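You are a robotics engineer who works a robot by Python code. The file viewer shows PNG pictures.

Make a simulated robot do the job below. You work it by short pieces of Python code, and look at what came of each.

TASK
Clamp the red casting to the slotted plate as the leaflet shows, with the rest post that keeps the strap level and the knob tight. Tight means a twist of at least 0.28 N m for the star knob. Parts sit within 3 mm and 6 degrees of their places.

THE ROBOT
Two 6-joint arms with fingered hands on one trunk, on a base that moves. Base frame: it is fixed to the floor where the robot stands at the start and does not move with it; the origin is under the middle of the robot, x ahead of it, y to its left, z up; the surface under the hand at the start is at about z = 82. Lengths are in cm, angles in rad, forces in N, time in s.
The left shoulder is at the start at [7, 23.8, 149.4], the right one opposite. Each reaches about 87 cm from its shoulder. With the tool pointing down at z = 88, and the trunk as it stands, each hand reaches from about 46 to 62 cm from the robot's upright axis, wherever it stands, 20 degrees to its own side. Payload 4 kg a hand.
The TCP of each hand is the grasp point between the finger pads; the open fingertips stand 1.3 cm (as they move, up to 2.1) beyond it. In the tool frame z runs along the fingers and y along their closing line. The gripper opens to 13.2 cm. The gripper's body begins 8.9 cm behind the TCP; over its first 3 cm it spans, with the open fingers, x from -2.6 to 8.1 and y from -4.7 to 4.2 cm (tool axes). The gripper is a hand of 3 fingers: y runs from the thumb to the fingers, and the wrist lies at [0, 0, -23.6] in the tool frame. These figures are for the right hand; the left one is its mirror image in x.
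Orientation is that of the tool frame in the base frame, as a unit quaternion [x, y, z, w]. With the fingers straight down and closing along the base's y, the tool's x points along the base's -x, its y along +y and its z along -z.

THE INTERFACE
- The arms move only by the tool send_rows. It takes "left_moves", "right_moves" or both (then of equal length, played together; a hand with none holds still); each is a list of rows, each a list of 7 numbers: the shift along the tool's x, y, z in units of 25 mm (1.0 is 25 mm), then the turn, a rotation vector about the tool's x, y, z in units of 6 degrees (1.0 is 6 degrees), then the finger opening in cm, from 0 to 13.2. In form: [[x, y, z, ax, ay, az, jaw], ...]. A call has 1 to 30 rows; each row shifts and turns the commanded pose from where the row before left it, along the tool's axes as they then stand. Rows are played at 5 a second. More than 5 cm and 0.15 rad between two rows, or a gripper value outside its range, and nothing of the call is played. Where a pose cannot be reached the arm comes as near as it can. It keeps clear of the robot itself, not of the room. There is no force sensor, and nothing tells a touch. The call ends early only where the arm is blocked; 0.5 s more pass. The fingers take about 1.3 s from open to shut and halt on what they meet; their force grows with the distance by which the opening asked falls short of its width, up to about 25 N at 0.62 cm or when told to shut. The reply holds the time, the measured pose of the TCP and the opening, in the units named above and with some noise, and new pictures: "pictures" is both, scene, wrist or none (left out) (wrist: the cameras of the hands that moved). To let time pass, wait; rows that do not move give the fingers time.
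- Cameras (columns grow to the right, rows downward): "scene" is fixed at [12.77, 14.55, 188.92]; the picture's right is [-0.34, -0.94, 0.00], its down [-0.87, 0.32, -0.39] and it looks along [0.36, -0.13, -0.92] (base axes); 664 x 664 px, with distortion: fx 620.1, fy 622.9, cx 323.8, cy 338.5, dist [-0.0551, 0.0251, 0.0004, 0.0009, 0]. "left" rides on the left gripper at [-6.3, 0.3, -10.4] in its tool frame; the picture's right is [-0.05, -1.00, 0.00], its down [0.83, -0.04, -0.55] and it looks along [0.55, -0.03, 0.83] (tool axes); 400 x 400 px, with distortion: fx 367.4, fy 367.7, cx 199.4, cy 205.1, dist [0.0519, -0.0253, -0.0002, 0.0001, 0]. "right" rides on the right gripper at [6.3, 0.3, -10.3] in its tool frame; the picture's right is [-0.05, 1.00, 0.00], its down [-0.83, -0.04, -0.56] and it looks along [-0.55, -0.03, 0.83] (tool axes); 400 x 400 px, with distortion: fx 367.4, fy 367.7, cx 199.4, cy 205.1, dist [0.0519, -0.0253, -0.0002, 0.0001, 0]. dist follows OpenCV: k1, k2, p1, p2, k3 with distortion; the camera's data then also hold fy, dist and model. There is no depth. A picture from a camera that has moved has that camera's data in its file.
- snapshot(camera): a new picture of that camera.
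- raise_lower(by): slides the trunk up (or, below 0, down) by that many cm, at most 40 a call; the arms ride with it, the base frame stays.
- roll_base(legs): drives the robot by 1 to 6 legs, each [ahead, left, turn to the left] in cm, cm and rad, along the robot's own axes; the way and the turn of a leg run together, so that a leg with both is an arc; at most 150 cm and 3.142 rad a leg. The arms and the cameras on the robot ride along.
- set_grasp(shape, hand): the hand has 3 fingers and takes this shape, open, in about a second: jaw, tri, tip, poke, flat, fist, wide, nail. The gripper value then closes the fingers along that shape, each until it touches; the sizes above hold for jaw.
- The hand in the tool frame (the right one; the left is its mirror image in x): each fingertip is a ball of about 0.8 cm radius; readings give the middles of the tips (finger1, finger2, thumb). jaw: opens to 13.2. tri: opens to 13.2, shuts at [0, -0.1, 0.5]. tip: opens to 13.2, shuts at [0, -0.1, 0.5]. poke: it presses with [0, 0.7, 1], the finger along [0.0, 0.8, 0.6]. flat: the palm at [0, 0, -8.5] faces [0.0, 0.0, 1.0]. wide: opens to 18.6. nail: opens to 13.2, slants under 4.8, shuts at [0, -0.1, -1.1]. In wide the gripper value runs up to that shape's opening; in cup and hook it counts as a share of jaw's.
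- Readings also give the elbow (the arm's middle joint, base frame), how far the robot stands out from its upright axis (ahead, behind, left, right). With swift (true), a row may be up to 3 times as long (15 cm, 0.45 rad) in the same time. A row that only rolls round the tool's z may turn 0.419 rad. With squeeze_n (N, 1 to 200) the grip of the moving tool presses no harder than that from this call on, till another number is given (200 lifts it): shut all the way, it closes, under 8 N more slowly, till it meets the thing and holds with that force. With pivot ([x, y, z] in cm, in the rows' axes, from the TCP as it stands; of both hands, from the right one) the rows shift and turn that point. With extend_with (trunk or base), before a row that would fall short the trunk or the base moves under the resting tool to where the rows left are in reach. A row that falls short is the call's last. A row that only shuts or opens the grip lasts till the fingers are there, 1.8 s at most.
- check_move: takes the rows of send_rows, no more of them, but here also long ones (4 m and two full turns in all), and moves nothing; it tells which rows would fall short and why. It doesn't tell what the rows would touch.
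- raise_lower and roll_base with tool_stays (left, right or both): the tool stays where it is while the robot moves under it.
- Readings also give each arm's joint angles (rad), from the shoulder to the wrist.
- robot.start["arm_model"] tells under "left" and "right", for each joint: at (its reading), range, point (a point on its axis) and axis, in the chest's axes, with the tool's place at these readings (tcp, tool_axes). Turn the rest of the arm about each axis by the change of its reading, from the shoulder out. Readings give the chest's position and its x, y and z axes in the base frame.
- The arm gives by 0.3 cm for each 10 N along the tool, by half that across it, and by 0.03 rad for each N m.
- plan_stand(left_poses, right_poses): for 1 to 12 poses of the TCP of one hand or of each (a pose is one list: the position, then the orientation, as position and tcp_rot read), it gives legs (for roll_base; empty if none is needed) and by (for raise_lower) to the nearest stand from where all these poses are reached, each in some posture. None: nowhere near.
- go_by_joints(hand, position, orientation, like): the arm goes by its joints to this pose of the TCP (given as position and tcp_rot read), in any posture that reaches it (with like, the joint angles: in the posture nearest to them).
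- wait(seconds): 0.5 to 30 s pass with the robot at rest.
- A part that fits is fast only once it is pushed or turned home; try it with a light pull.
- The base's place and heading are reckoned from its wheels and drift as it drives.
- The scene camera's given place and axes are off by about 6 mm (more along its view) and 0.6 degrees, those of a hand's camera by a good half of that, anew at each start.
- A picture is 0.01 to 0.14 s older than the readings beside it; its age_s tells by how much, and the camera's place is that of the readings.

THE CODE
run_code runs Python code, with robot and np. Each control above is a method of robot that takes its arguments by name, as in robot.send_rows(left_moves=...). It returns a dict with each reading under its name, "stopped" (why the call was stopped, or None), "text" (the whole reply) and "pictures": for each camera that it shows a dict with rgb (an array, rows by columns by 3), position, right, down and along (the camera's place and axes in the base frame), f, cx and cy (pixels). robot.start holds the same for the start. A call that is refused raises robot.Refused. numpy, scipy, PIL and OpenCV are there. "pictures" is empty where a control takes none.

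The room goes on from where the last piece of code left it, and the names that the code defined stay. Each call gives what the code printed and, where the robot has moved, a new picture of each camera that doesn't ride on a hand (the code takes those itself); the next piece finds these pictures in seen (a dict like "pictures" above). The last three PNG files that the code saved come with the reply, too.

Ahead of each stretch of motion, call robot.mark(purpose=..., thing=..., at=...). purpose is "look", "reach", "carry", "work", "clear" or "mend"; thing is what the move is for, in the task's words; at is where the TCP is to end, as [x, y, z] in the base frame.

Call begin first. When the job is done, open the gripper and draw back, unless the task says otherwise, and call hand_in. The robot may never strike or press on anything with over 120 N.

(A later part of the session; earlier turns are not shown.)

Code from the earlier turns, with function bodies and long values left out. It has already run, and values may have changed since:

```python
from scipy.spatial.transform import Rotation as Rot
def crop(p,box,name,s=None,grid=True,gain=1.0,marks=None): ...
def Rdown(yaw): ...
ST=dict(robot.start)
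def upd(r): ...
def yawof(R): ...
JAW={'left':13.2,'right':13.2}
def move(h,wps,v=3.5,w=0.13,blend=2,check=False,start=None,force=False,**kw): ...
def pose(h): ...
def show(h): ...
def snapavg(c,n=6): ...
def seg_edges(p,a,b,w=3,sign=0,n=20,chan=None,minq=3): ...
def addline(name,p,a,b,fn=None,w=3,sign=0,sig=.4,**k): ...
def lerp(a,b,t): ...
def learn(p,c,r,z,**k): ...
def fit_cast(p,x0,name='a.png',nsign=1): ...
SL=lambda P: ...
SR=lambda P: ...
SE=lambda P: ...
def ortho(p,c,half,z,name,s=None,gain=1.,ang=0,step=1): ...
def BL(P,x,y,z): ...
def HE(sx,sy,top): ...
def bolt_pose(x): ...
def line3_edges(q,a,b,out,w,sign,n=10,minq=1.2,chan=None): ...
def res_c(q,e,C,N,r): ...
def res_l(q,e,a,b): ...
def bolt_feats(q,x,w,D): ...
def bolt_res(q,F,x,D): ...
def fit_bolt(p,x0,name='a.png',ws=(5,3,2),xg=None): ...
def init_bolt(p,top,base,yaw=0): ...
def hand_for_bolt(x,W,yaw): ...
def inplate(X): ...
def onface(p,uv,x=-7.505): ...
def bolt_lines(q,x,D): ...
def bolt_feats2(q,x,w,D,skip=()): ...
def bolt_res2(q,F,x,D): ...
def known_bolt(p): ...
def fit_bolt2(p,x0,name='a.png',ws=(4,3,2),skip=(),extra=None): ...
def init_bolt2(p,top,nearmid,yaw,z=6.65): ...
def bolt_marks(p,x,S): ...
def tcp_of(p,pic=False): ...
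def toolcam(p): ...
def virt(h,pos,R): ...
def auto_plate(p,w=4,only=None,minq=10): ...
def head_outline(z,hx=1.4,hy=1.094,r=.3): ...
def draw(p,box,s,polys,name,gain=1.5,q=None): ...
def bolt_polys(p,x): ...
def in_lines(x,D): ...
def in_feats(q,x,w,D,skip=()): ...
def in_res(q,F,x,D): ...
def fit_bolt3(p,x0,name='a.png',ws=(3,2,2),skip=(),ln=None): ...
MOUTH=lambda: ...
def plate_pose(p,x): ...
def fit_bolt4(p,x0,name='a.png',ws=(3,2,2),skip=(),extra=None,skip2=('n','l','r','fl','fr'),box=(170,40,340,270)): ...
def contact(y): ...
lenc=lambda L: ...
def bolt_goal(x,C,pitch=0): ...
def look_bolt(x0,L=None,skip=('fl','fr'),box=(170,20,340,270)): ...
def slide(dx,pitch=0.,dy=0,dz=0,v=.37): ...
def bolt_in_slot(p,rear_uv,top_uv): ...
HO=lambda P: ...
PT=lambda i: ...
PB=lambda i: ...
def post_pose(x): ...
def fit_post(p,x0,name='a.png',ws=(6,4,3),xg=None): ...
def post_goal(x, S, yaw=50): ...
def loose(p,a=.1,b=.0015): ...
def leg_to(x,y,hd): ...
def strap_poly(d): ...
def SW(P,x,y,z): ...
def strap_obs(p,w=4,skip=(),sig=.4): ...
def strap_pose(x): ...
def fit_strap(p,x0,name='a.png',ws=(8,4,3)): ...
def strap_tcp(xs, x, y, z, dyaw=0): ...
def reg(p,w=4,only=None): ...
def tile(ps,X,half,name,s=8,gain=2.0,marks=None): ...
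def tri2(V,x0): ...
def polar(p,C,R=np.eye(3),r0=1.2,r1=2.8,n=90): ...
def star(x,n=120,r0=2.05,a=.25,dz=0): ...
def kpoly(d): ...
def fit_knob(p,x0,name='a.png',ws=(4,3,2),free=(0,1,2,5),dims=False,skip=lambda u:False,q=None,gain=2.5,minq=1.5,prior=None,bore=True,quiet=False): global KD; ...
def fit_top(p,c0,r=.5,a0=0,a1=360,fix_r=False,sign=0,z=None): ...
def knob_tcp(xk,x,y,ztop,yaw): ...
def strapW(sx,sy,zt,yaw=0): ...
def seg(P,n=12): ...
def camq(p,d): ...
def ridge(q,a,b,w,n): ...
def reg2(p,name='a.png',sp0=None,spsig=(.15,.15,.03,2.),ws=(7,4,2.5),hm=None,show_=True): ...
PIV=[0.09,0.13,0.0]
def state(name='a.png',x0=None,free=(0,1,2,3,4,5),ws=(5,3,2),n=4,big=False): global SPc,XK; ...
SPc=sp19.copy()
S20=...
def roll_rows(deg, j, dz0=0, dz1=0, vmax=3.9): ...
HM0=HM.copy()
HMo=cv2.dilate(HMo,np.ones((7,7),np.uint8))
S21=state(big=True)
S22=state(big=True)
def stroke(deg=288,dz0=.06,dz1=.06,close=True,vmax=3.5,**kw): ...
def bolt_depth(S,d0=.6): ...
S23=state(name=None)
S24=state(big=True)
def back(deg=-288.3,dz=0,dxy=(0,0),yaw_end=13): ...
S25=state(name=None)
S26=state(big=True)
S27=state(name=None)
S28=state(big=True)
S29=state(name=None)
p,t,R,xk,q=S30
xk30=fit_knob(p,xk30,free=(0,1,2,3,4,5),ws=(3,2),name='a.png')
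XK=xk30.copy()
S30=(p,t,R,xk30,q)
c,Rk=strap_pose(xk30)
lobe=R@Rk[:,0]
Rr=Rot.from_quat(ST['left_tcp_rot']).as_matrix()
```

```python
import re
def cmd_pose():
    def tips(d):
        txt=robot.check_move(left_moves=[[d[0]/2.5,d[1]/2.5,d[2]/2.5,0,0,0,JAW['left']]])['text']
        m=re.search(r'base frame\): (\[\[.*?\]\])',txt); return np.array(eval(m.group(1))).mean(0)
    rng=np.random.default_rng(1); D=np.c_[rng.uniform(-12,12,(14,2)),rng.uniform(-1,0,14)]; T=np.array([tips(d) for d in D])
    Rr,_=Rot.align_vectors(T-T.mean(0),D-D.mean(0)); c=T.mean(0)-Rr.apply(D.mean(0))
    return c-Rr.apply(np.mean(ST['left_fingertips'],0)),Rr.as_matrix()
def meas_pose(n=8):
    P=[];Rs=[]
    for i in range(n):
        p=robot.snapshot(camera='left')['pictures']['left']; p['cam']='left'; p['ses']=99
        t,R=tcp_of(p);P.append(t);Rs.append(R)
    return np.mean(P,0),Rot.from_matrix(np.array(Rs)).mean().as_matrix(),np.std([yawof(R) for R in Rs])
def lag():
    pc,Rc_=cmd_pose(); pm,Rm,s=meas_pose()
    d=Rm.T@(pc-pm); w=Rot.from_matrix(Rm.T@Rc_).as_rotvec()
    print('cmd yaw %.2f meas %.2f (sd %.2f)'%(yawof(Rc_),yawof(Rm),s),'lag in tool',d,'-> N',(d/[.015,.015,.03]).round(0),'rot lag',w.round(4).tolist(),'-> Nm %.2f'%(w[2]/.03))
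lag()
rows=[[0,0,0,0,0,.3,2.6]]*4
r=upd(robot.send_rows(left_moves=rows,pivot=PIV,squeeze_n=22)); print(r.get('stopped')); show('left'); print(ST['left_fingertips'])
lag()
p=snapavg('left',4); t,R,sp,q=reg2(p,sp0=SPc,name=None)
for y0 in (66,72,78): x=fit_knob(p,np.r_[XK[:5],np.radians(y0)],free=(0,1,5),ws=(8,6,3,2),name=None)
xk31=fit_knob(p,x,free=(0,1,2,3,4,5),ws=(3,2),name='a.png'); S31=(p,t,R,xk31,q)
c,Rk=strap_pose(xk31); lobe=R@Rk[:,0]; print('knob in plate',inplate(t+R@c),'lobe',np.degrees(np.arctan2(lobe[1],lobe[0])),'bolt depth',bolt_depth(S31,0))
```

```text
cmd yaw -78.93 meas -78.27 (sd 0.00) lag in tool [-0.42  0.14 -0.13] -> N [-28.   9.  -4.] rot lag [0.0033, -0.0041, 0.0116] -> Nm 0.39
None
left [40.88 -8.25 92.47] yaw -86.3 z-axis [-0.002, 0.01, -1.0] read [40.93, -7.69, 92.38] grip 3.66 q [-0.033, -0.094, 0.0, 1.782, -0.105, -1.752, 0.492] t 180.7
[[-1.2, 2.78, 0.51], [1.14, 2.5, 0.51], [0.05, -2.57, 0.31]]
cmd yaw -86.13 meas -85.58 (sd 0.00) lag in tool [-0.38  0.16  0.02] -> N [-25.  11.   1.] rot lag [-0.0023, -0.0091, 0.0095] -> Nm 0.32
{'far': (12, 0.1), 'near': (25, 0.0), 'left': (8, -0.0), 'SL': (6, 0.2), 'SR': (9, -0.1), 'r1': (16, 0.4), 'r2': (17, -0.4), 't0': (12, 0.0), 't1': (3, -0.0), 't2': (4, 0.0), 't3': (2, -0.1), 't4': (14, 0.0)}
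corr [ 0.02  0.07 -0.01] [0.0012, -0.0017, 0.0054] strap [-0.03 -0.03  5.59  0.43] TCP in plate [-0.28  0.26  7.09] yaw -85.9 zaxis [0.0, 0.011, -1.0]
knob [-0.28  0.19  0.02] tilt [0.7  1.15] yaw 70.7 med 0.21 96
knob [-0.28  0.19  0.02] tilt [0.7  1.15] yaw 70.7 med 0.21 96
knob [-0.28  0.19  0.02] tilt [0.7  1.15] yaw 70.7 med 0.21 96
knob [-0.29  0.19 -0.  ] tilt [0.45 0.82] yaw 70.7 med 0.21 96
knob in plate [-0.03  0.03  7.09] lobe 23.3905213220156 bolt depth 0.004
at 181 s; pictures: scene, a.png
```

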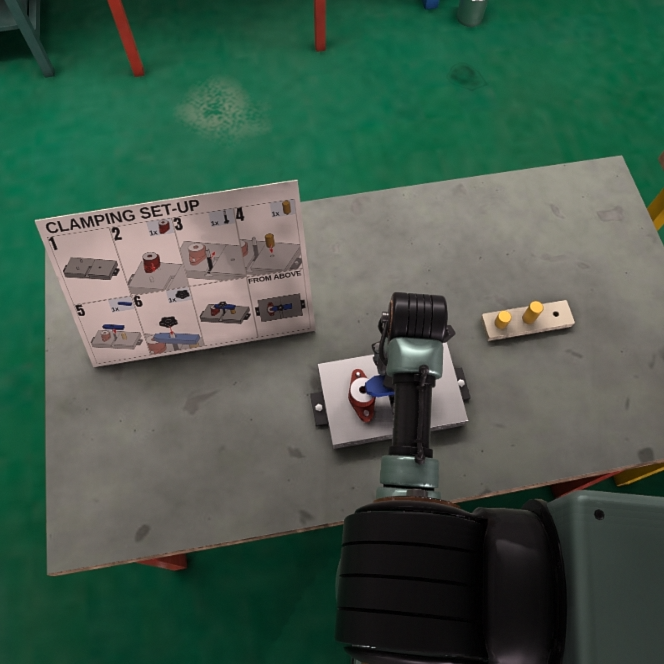

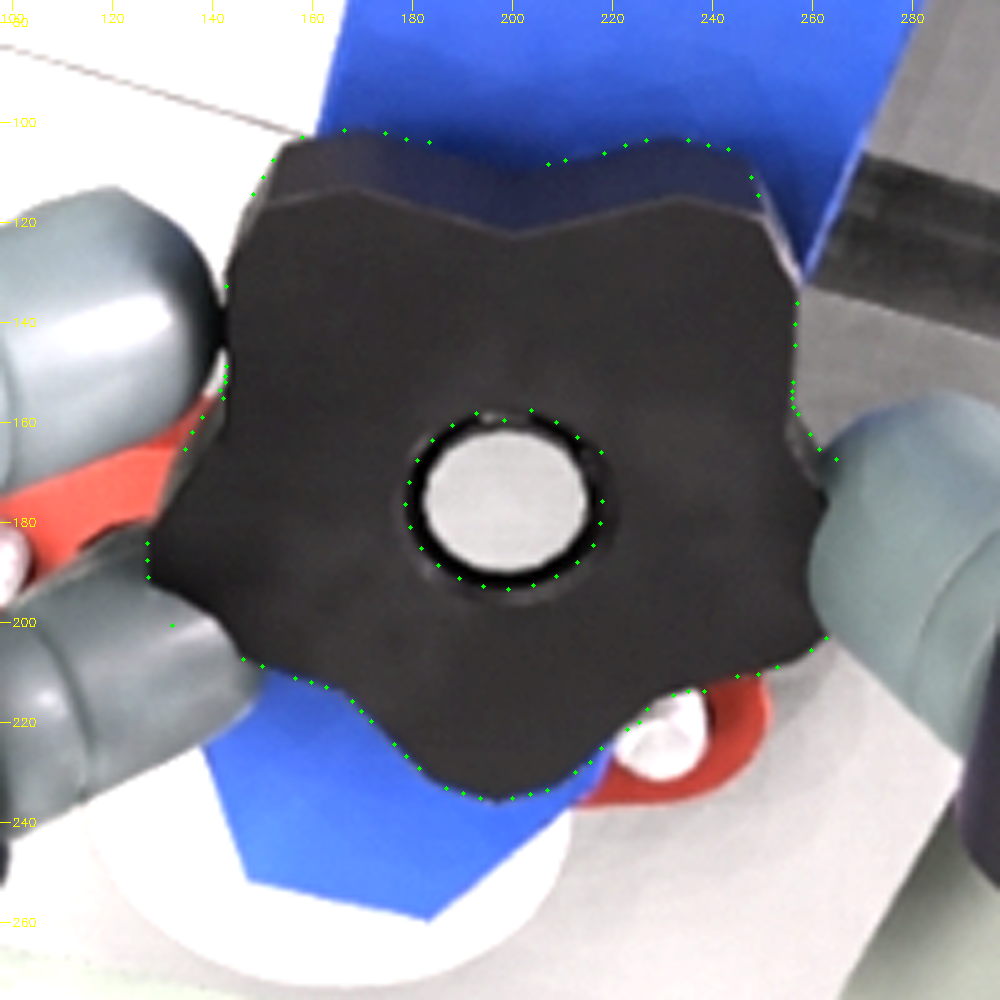

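```python
def nudge(deg,n,name='a.png',**kw):
    global XK
    rows=[[0,0,0,0,0,deg/6/n,2.6]]*n
    r=upd(robot.send_rows(left_moves=rows,pivot=PIV,**kw)); print(r.get('stopped')); show('left'); print(ST['left_fingertips'])
    lag()
    p=snapavg('left',4); t,R,sp,q=reg2(p,sp0=SPc,name=None)
    xs=[fit_knob(p,np.r_[XK[0]+dx,XK[1:5],XK[5]+np.radians(y0)],free=(0,1,5),ws=(8,6,3,2),name=None) for y0,dx in ((0,0),(-6,-.1),(-12,-.2))]
    xk=fit_knob(p,xs[1],free=(0,1,2,3,4,5),ws=(3,2),name=name); S=(p,t,R,xk,q); XK=xk.copy()
    c,Rk=strap_pose(xk); lobe=R@Rk[:,0]; print('knob in plate',inplate(t+R@c),'lobe %.1f'%np.degrees(np.arctan2(lobe[1],lobe[0])),'bolt depth',bolt_depth(S,0))
    return S
XK=xk31.copy()
S32=nudge(15,5)
```

```text
None
left [40.95 -8.18 92.49] yaw -100.9 z-axis [0.005, 0.009, -1.0] read [41.09, -7.66, 92.38] grip 3.64 q [-0.038, -0.094, 0.0, 1.789, -0.106, -1.747, 0.237] t 181.9
[[-1.2, 2.78, 0.51], [1.14, 2.5, 0.51], [0.05, -2.57, 0.31]]
cmd yaw -101.15 meas -100.18 (sd 0.00) lag in tool [-0.37  0.17  0.04] -> N [-25.  11.   1.] rot lag [0.0032, -0.0077, 0.0169] -> Nm 0.56
{'far': (11, 0.0), 'near': (19, -0.0), 'left': (14, -0.1), 'SL': (11, 0.1), 'SR': (12, -0.1), 'r1': (8, 0.4), 'r2': (14, -0.3), 't0': (13, -0.1), 't1': (2, 0.0), 't2': (4, 0.0), 't3': (3, -0.1), 't4': (14, -0.0)}
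corr [ 0.01  0.04 -0.04] [-0.0017, -0.0017, 0.0044] strap [-0.06 -0.03  5.59  0.29] TCP in plate [-0.23  0.32  7.08] yaw -100.6 zaxis [0.007, 0.007, -1.0]
knob [-0.3   0.18 -0.  ] tilt [0.45 0.82] yaw 69.7 med 0.19 92
knob [-0.3   0.18 -0.  ] tilt [0.45 0.82] yaw 69.7 med 0.19 91
knob [-0.3   0.18 -0.  ] tilt [0.45 0.82] yaw 69.7 med 0.19 91
knob [-0.3   0.18 -0.  ] tilt [0.11 1.08] yaw 69.7 med 0.22 93
knob in plate [-0.06  0.02  7.08] lobe 9.7 bolt depth -0.01
at 182 s; pictures: scene, a.png
```

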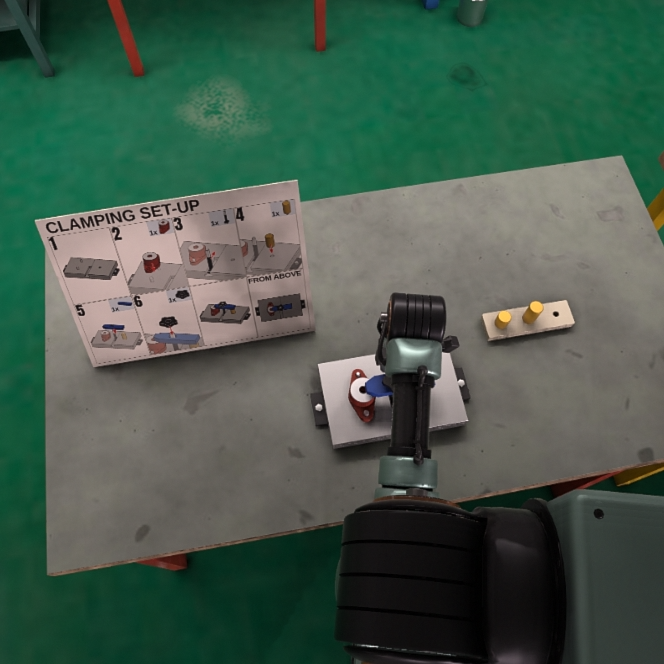

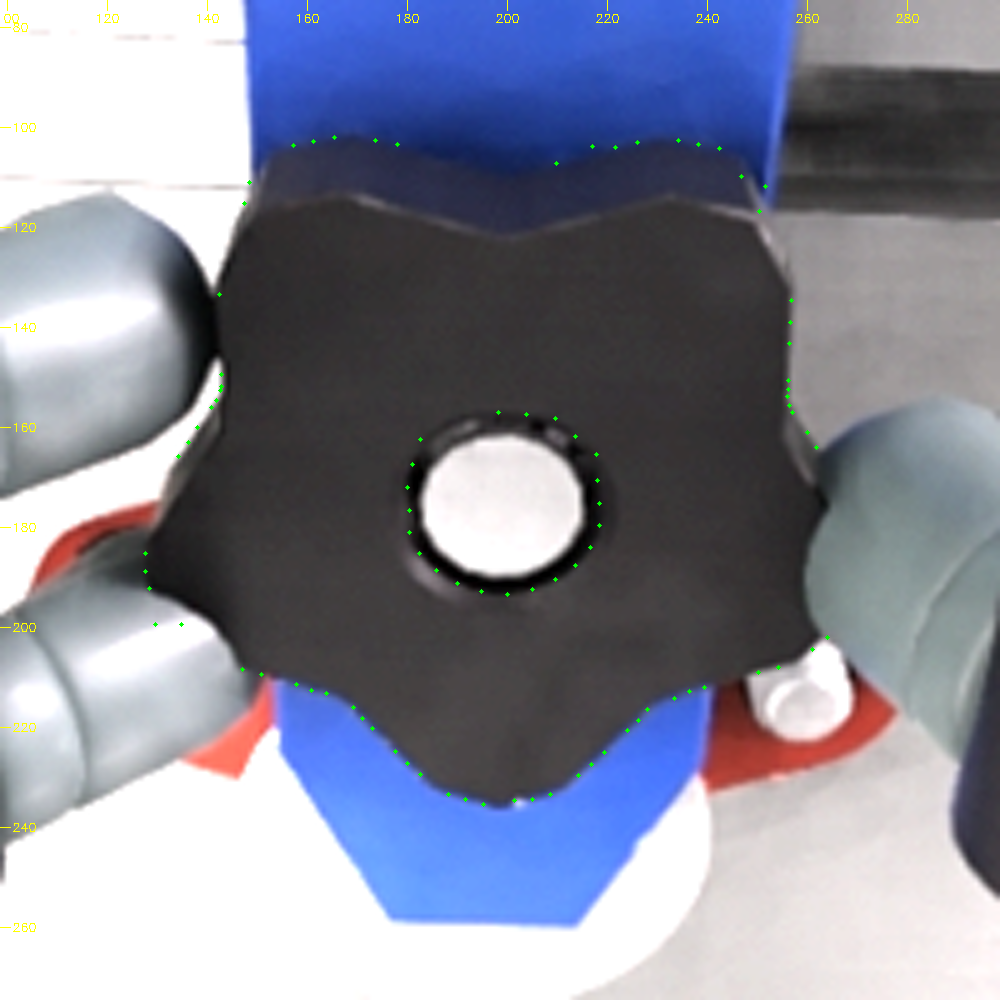

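```python
S33=nudge(27,7,squeeze_n=25)
```

```text
None
left [41.38 -8.02 92.52] yaw -127.9 z-axis [0.004, 0.006, -1.0] read [41.26, -7.42, 92.34] grip 3.61 q [-0.035, -0.082, 0.0, 1.789, -0.091, -1.749, -0.229] t 183.8
[[-1.2, 2.78, 0.51], [1.11, 2.27, 0.51], [0.05, -2.57, 0.31]]
cmd yaw -128.18 meas -127.24 (sd 0.00) lag in tool [-0.59  0.04  0.07] -> N [-39.   3.   2.] rot lag [-0.0004, -0.005, 0.0165] -> Nm 0.55
{'far': (20, 0.1), 'near': (23, -0.0), 'left': (19, 0.0), 'SL': (16, 0.0), 'SR': (16, -0.1), 't0': (13, -0.0), 't1': (3, -0.1), 't2': (4, 0.1), 't3': (2, -0.2), 'b4': (12, -0.0)}
corr [-0.08  0.07 -0.08] [-0.0007, 0.0006, 0.0033] strap [-0.07 -0.04  5.58  0.27] TCP in plate [0.08 0.56 7.06] yaw -127.7 zaxis [0.003, 0.005, -1.0]
knob [-0.26  0.2  -0.  ] tilt [0.11 1.08] yaw 67.9 med 0.59 44
knob [-0.53  0.14 -0.  ] tilt [0.11 1.08] yaw 61.6 med 0.18 71
knob [-0.53  0.14 -0.  ] tilt [0.11 1.08] yaw 61.6 med 0.18 71
knob [-0.55  0.14 -0.03] tilt [0.01 1.48] yaw 61.5 med 0.20 70
knob in plate [-0.06  0.01  7.08] lobe -9.2 bolt depth -0.018
at 184 s; pictures: scene, a.png
```

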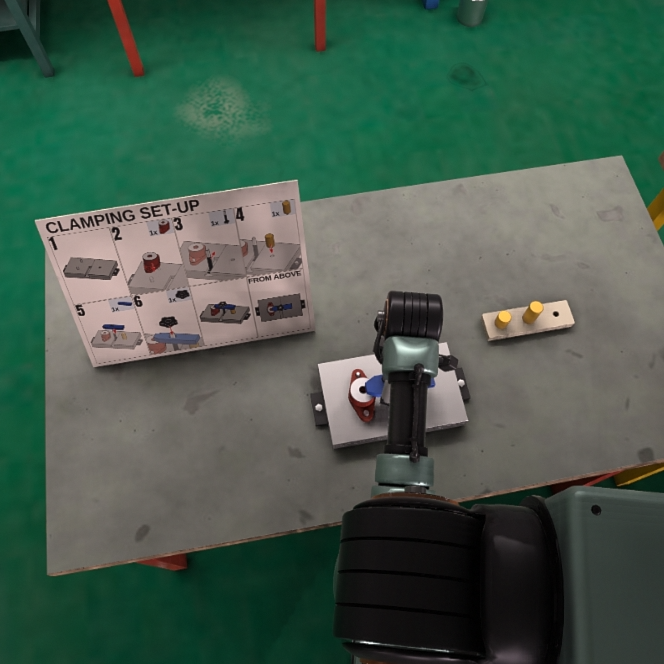

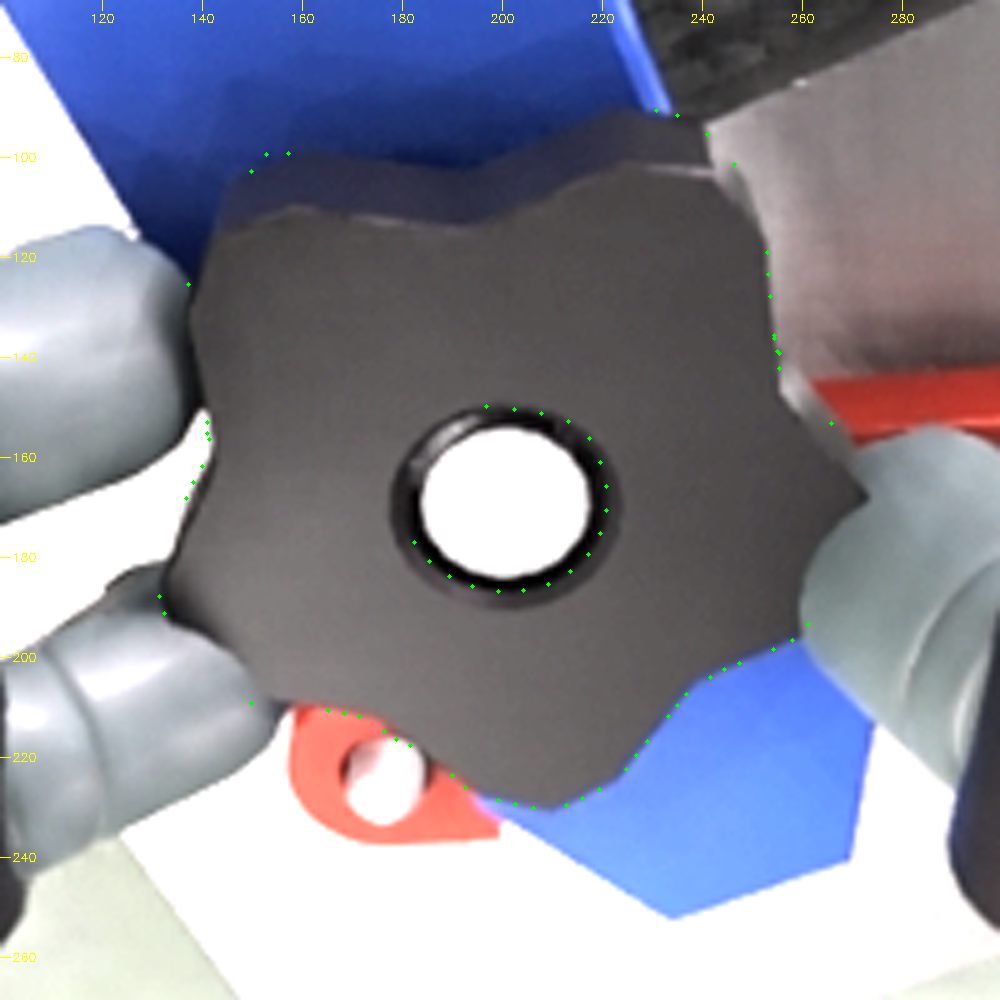

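```python
robot.mark(purpose='clear',thing='star knob',at=[41.0,4.0,97.0])
r=upd(robot.send_rows(left_moves=[[0,0,0,0,0,0,6.4]])); JAW['left']=6.4; show('left')
lag()
HM=HMo
p=snapavg('left',6); t,R,sp,q=reg2(p,sp0=SPc,name='b.png'); HM=HM0
x=fit_knob(p,np.r_[0,.1,0,0,0,np.radians(60.5)],free=(0,1,5),ws=(9,6,3,2),name=None)
xk=fit_knob(p,x,free=(0,1,2,3,4,5),ws=(3,2),name='a.png'); S34=(p,t,R,xk,q)
c,Rk=strap_pose(xk); lobe=R@Rk[:,0]; print('knob in plate',inplate(t+R@c),'lobe %.1f'%np.degrees(np.arctan2(lobe[1],lobe[0])),'bolt depth',bolt_depth(S34,0))
print('hand yaw loaded %.2f free %.2f'%(yawof(S33[2]),yawof(R)))
```

```text
left [40.84 -8.32 92.44] yaw -128.7 z-axis [-0.004, 0.002, -1.0] read [40.77, -8.06, 92.37] grip 6.34 q [-0.035, -0.091, 0.0, 1.785, -0.091, -1.752, -0.244] t 185.1
cmd yaw -128.12 meas -128.04 (sd 0.00) lag in tool [-0.02  0.22  0.03] -> N [-1. 15.  1.] rot lag [-0.0048, 0.0031, 0.0014] -> Nm 0.05
{'far': (23, 0.1), 'near': (18, -0.0), 'left': (17, -0.0), 'SL': (16, 0.0), 'SR': (17, -0.0), 't0': (17, -0.1), 't1': (3, -0.1), 't2': (4, 0.2), 't3': (4, -0.2), 'b4': (15, -0.1)}
corr [-0.01 -0.15  0.02] [-0.0014, 0.0008, -0.0005] strap [-0.05 -0.02  5.57  0.27] TCP in plate [-0.29 -0.03  7.08] yaw -128.7 zaxis [-0.005, 0.001, -1.0]
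knob [0.2  0.21 0.  ] tilt [0. 0.] yaw 59.9 med 0.26 90
knob [ 0.16  0.22 -0.02] tilt [0.17 1.89] yaw 59.8 med 0.14 87
knob in plate [-0.03  0.01  7.1 ] lobe -8.6 bolt depth -0.006
hand yaw loaded -127.72 free -128.75
at 185 s; pictures: scene, b.png, a.png
```

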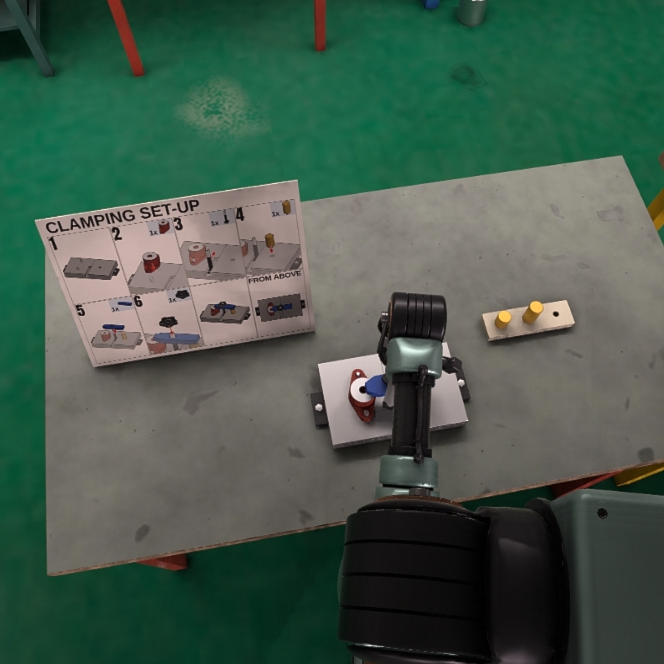

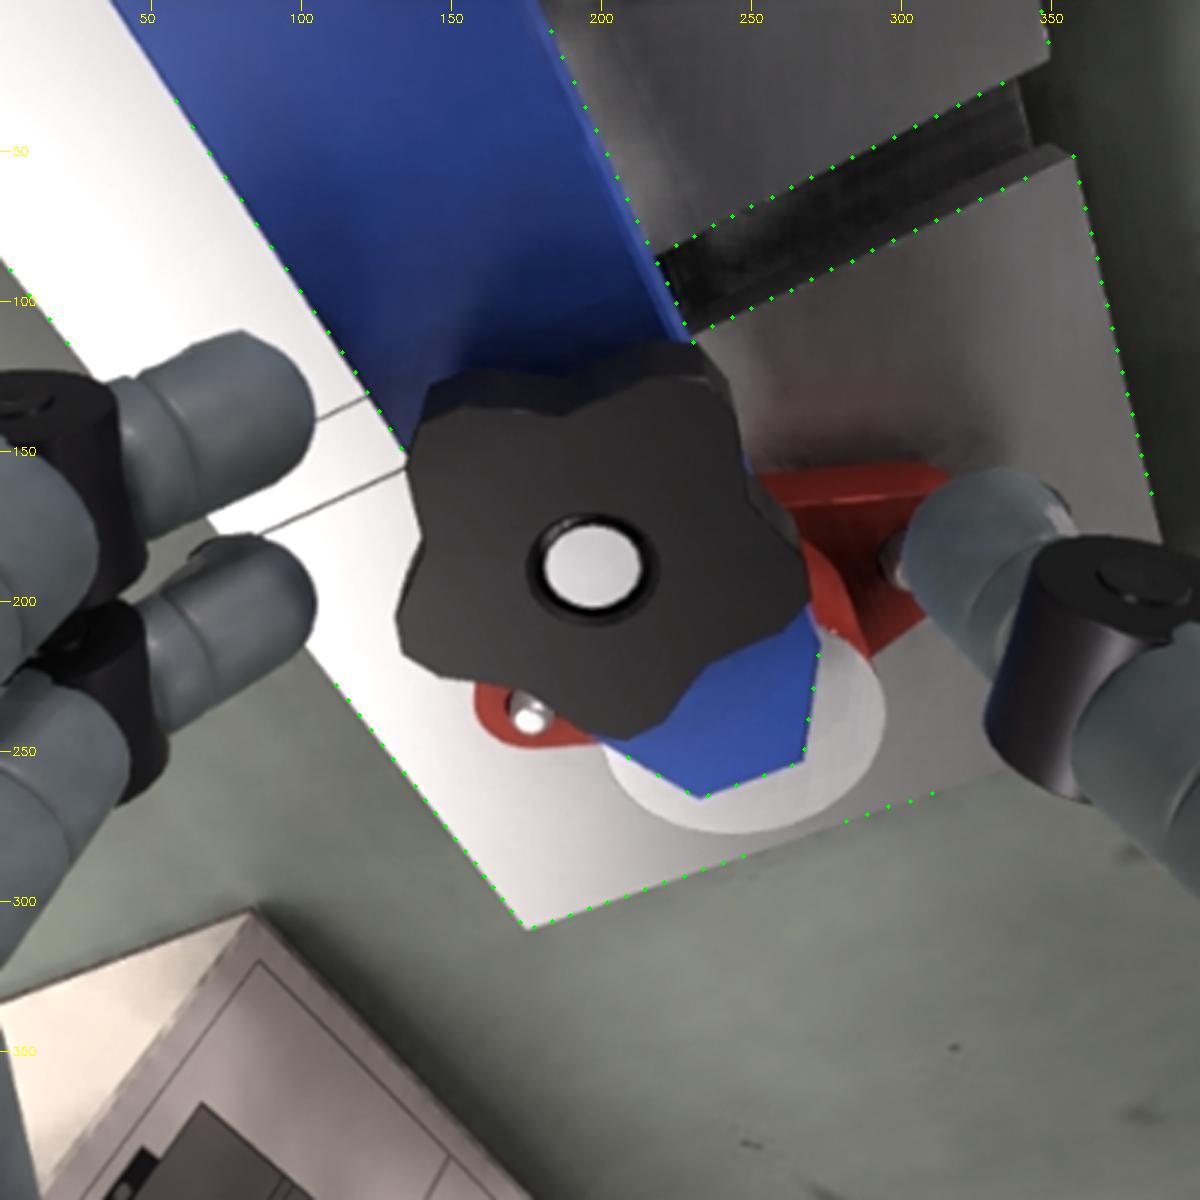

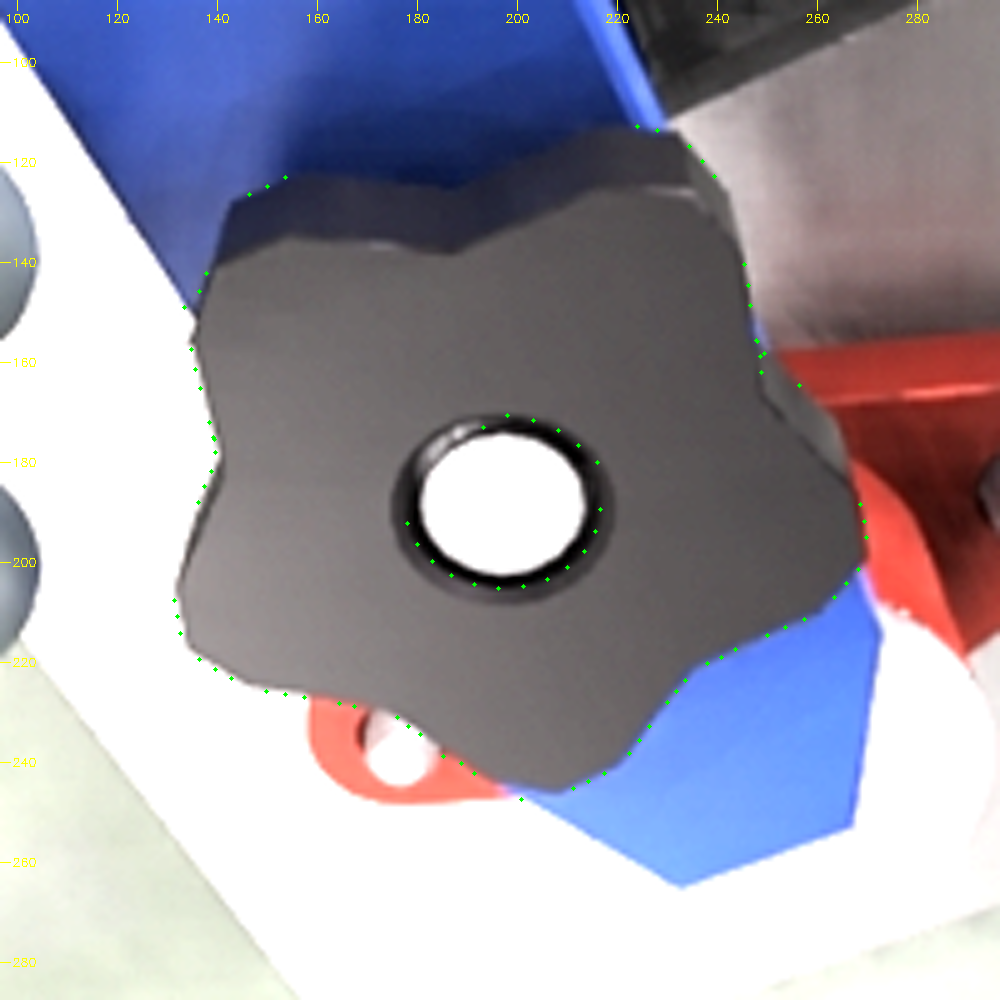

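```python
t0,R0=pose('left')
robot.mark(purpose='clear',thing='star knob',at=[38.0,10.0,100.0])
move('left',[(t0+[0,0,4.5],R0,6.4,2.2),((38,10,100),Rdown(-115),6.4)],v=3.0,start=(t0,R0))
SCf=snapavg('scene',8)
crop(SCf,(310,330,480,460),'a.png',s=7,gain=1.05)
crop(SCf,(130,260,320,360),'b.png',s=6,gain=1.2)
Rf=snapavg('right',3); crop(Rf,(0,0,400,400),'c.png',s=2)
```

```text
left [ 38.03  10.19 100.11] yaw -115.0 z-axis [0.005, 0.006, -1.0] read [37.76, 10.59, 99.92] grip 6.35 q [-0.466, 0.942, 0.0, 2.21, 0.801, -1.522, 0.52] t 188.2
at 188 s; pictures: scene, a.png, b.png, c.png
```

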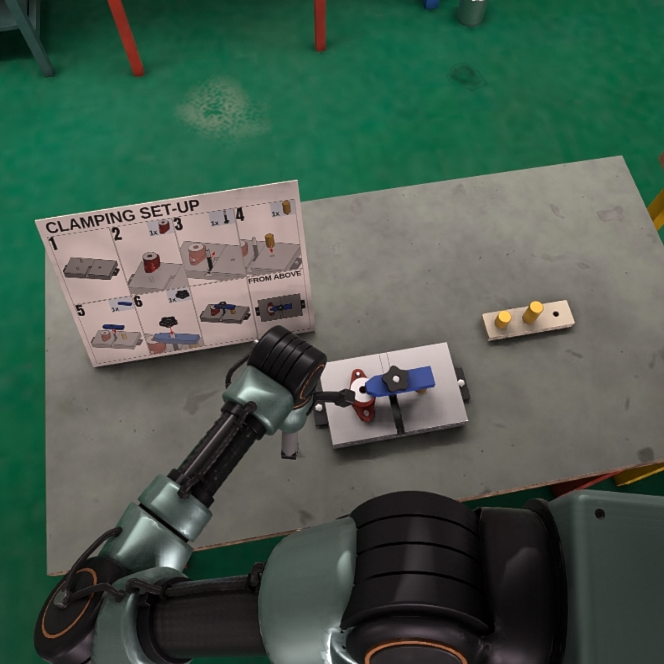

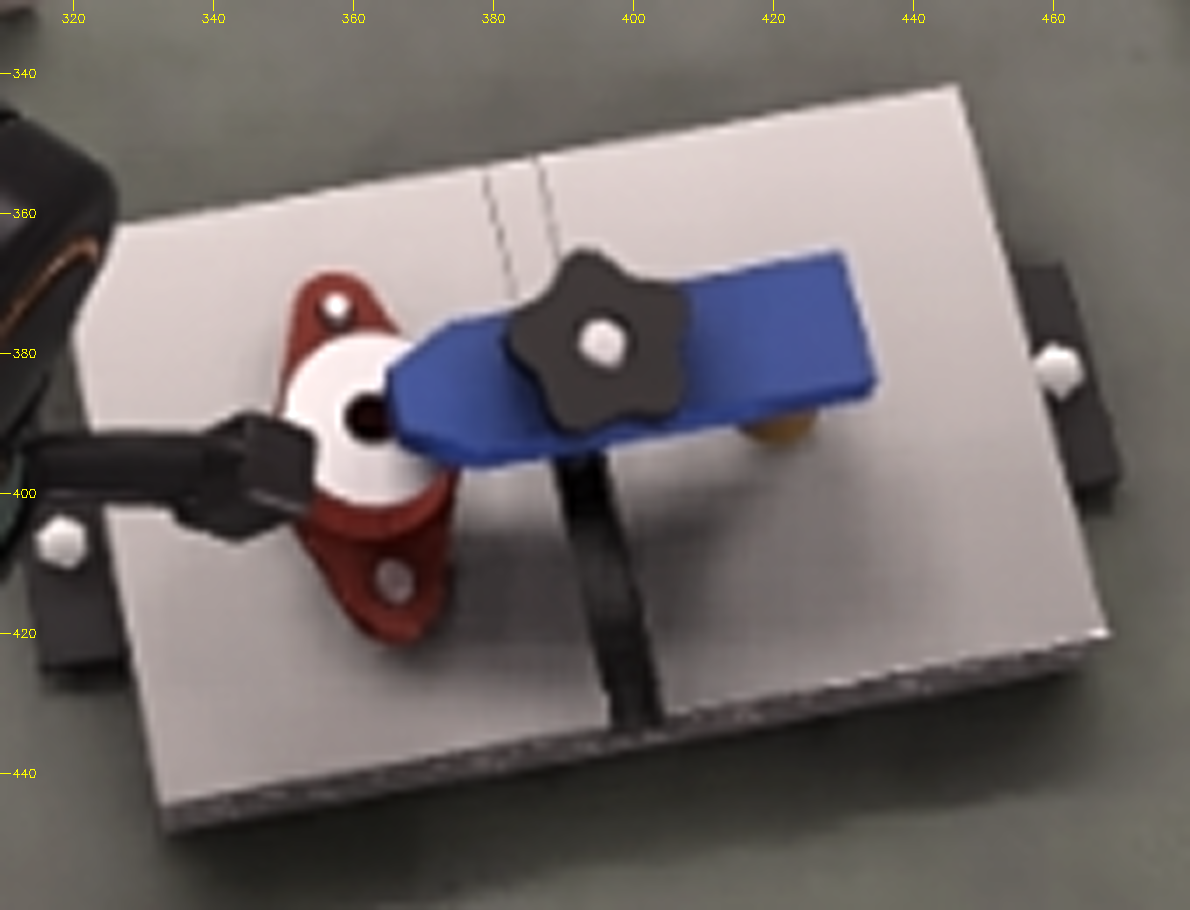

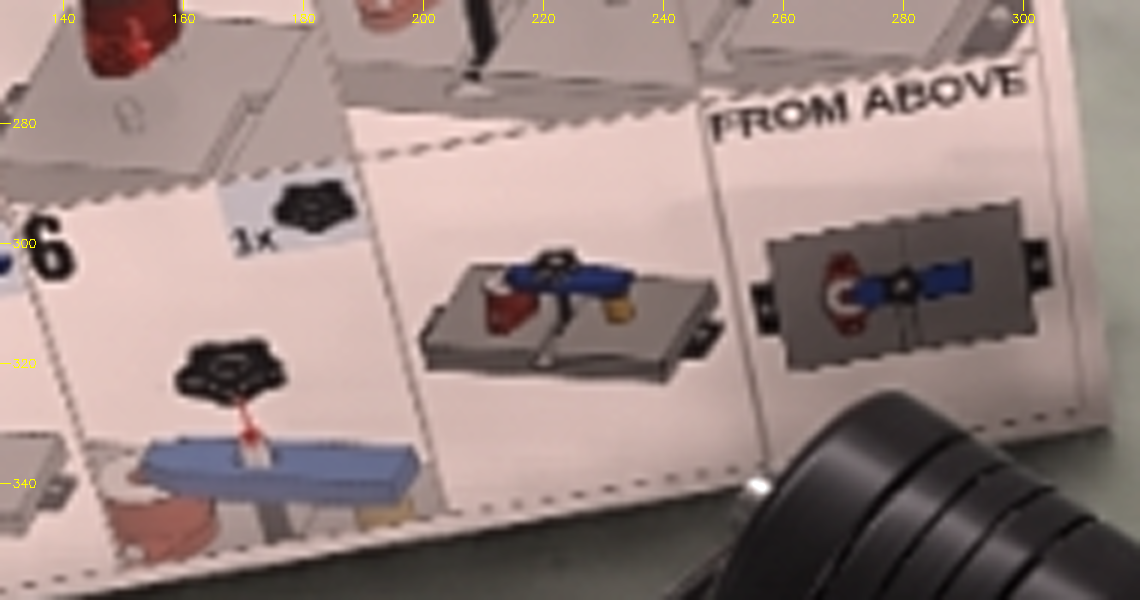

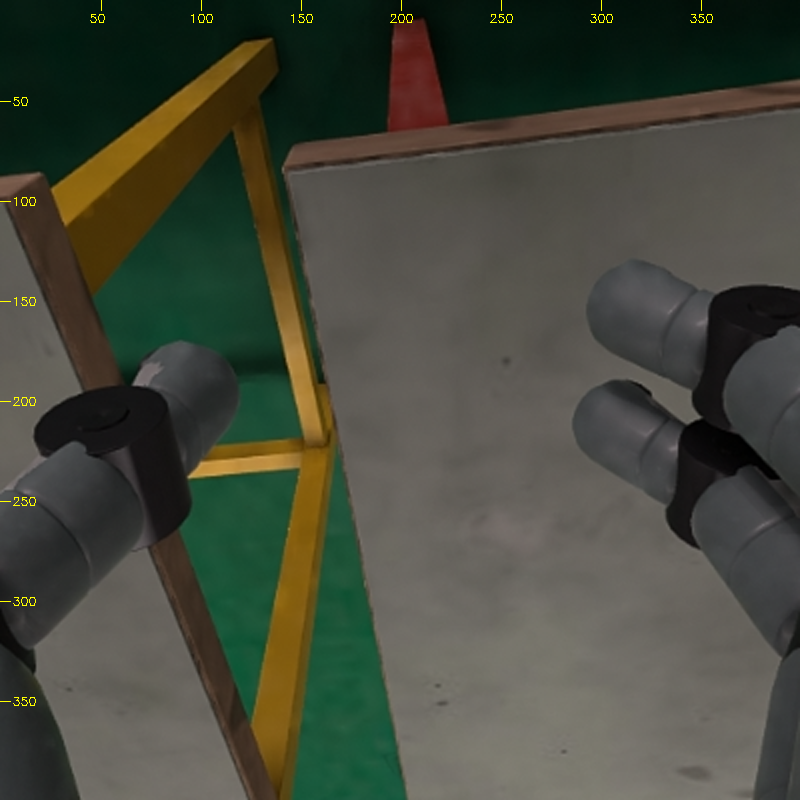

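Request:
hand_in()

```text
Handed in.
```

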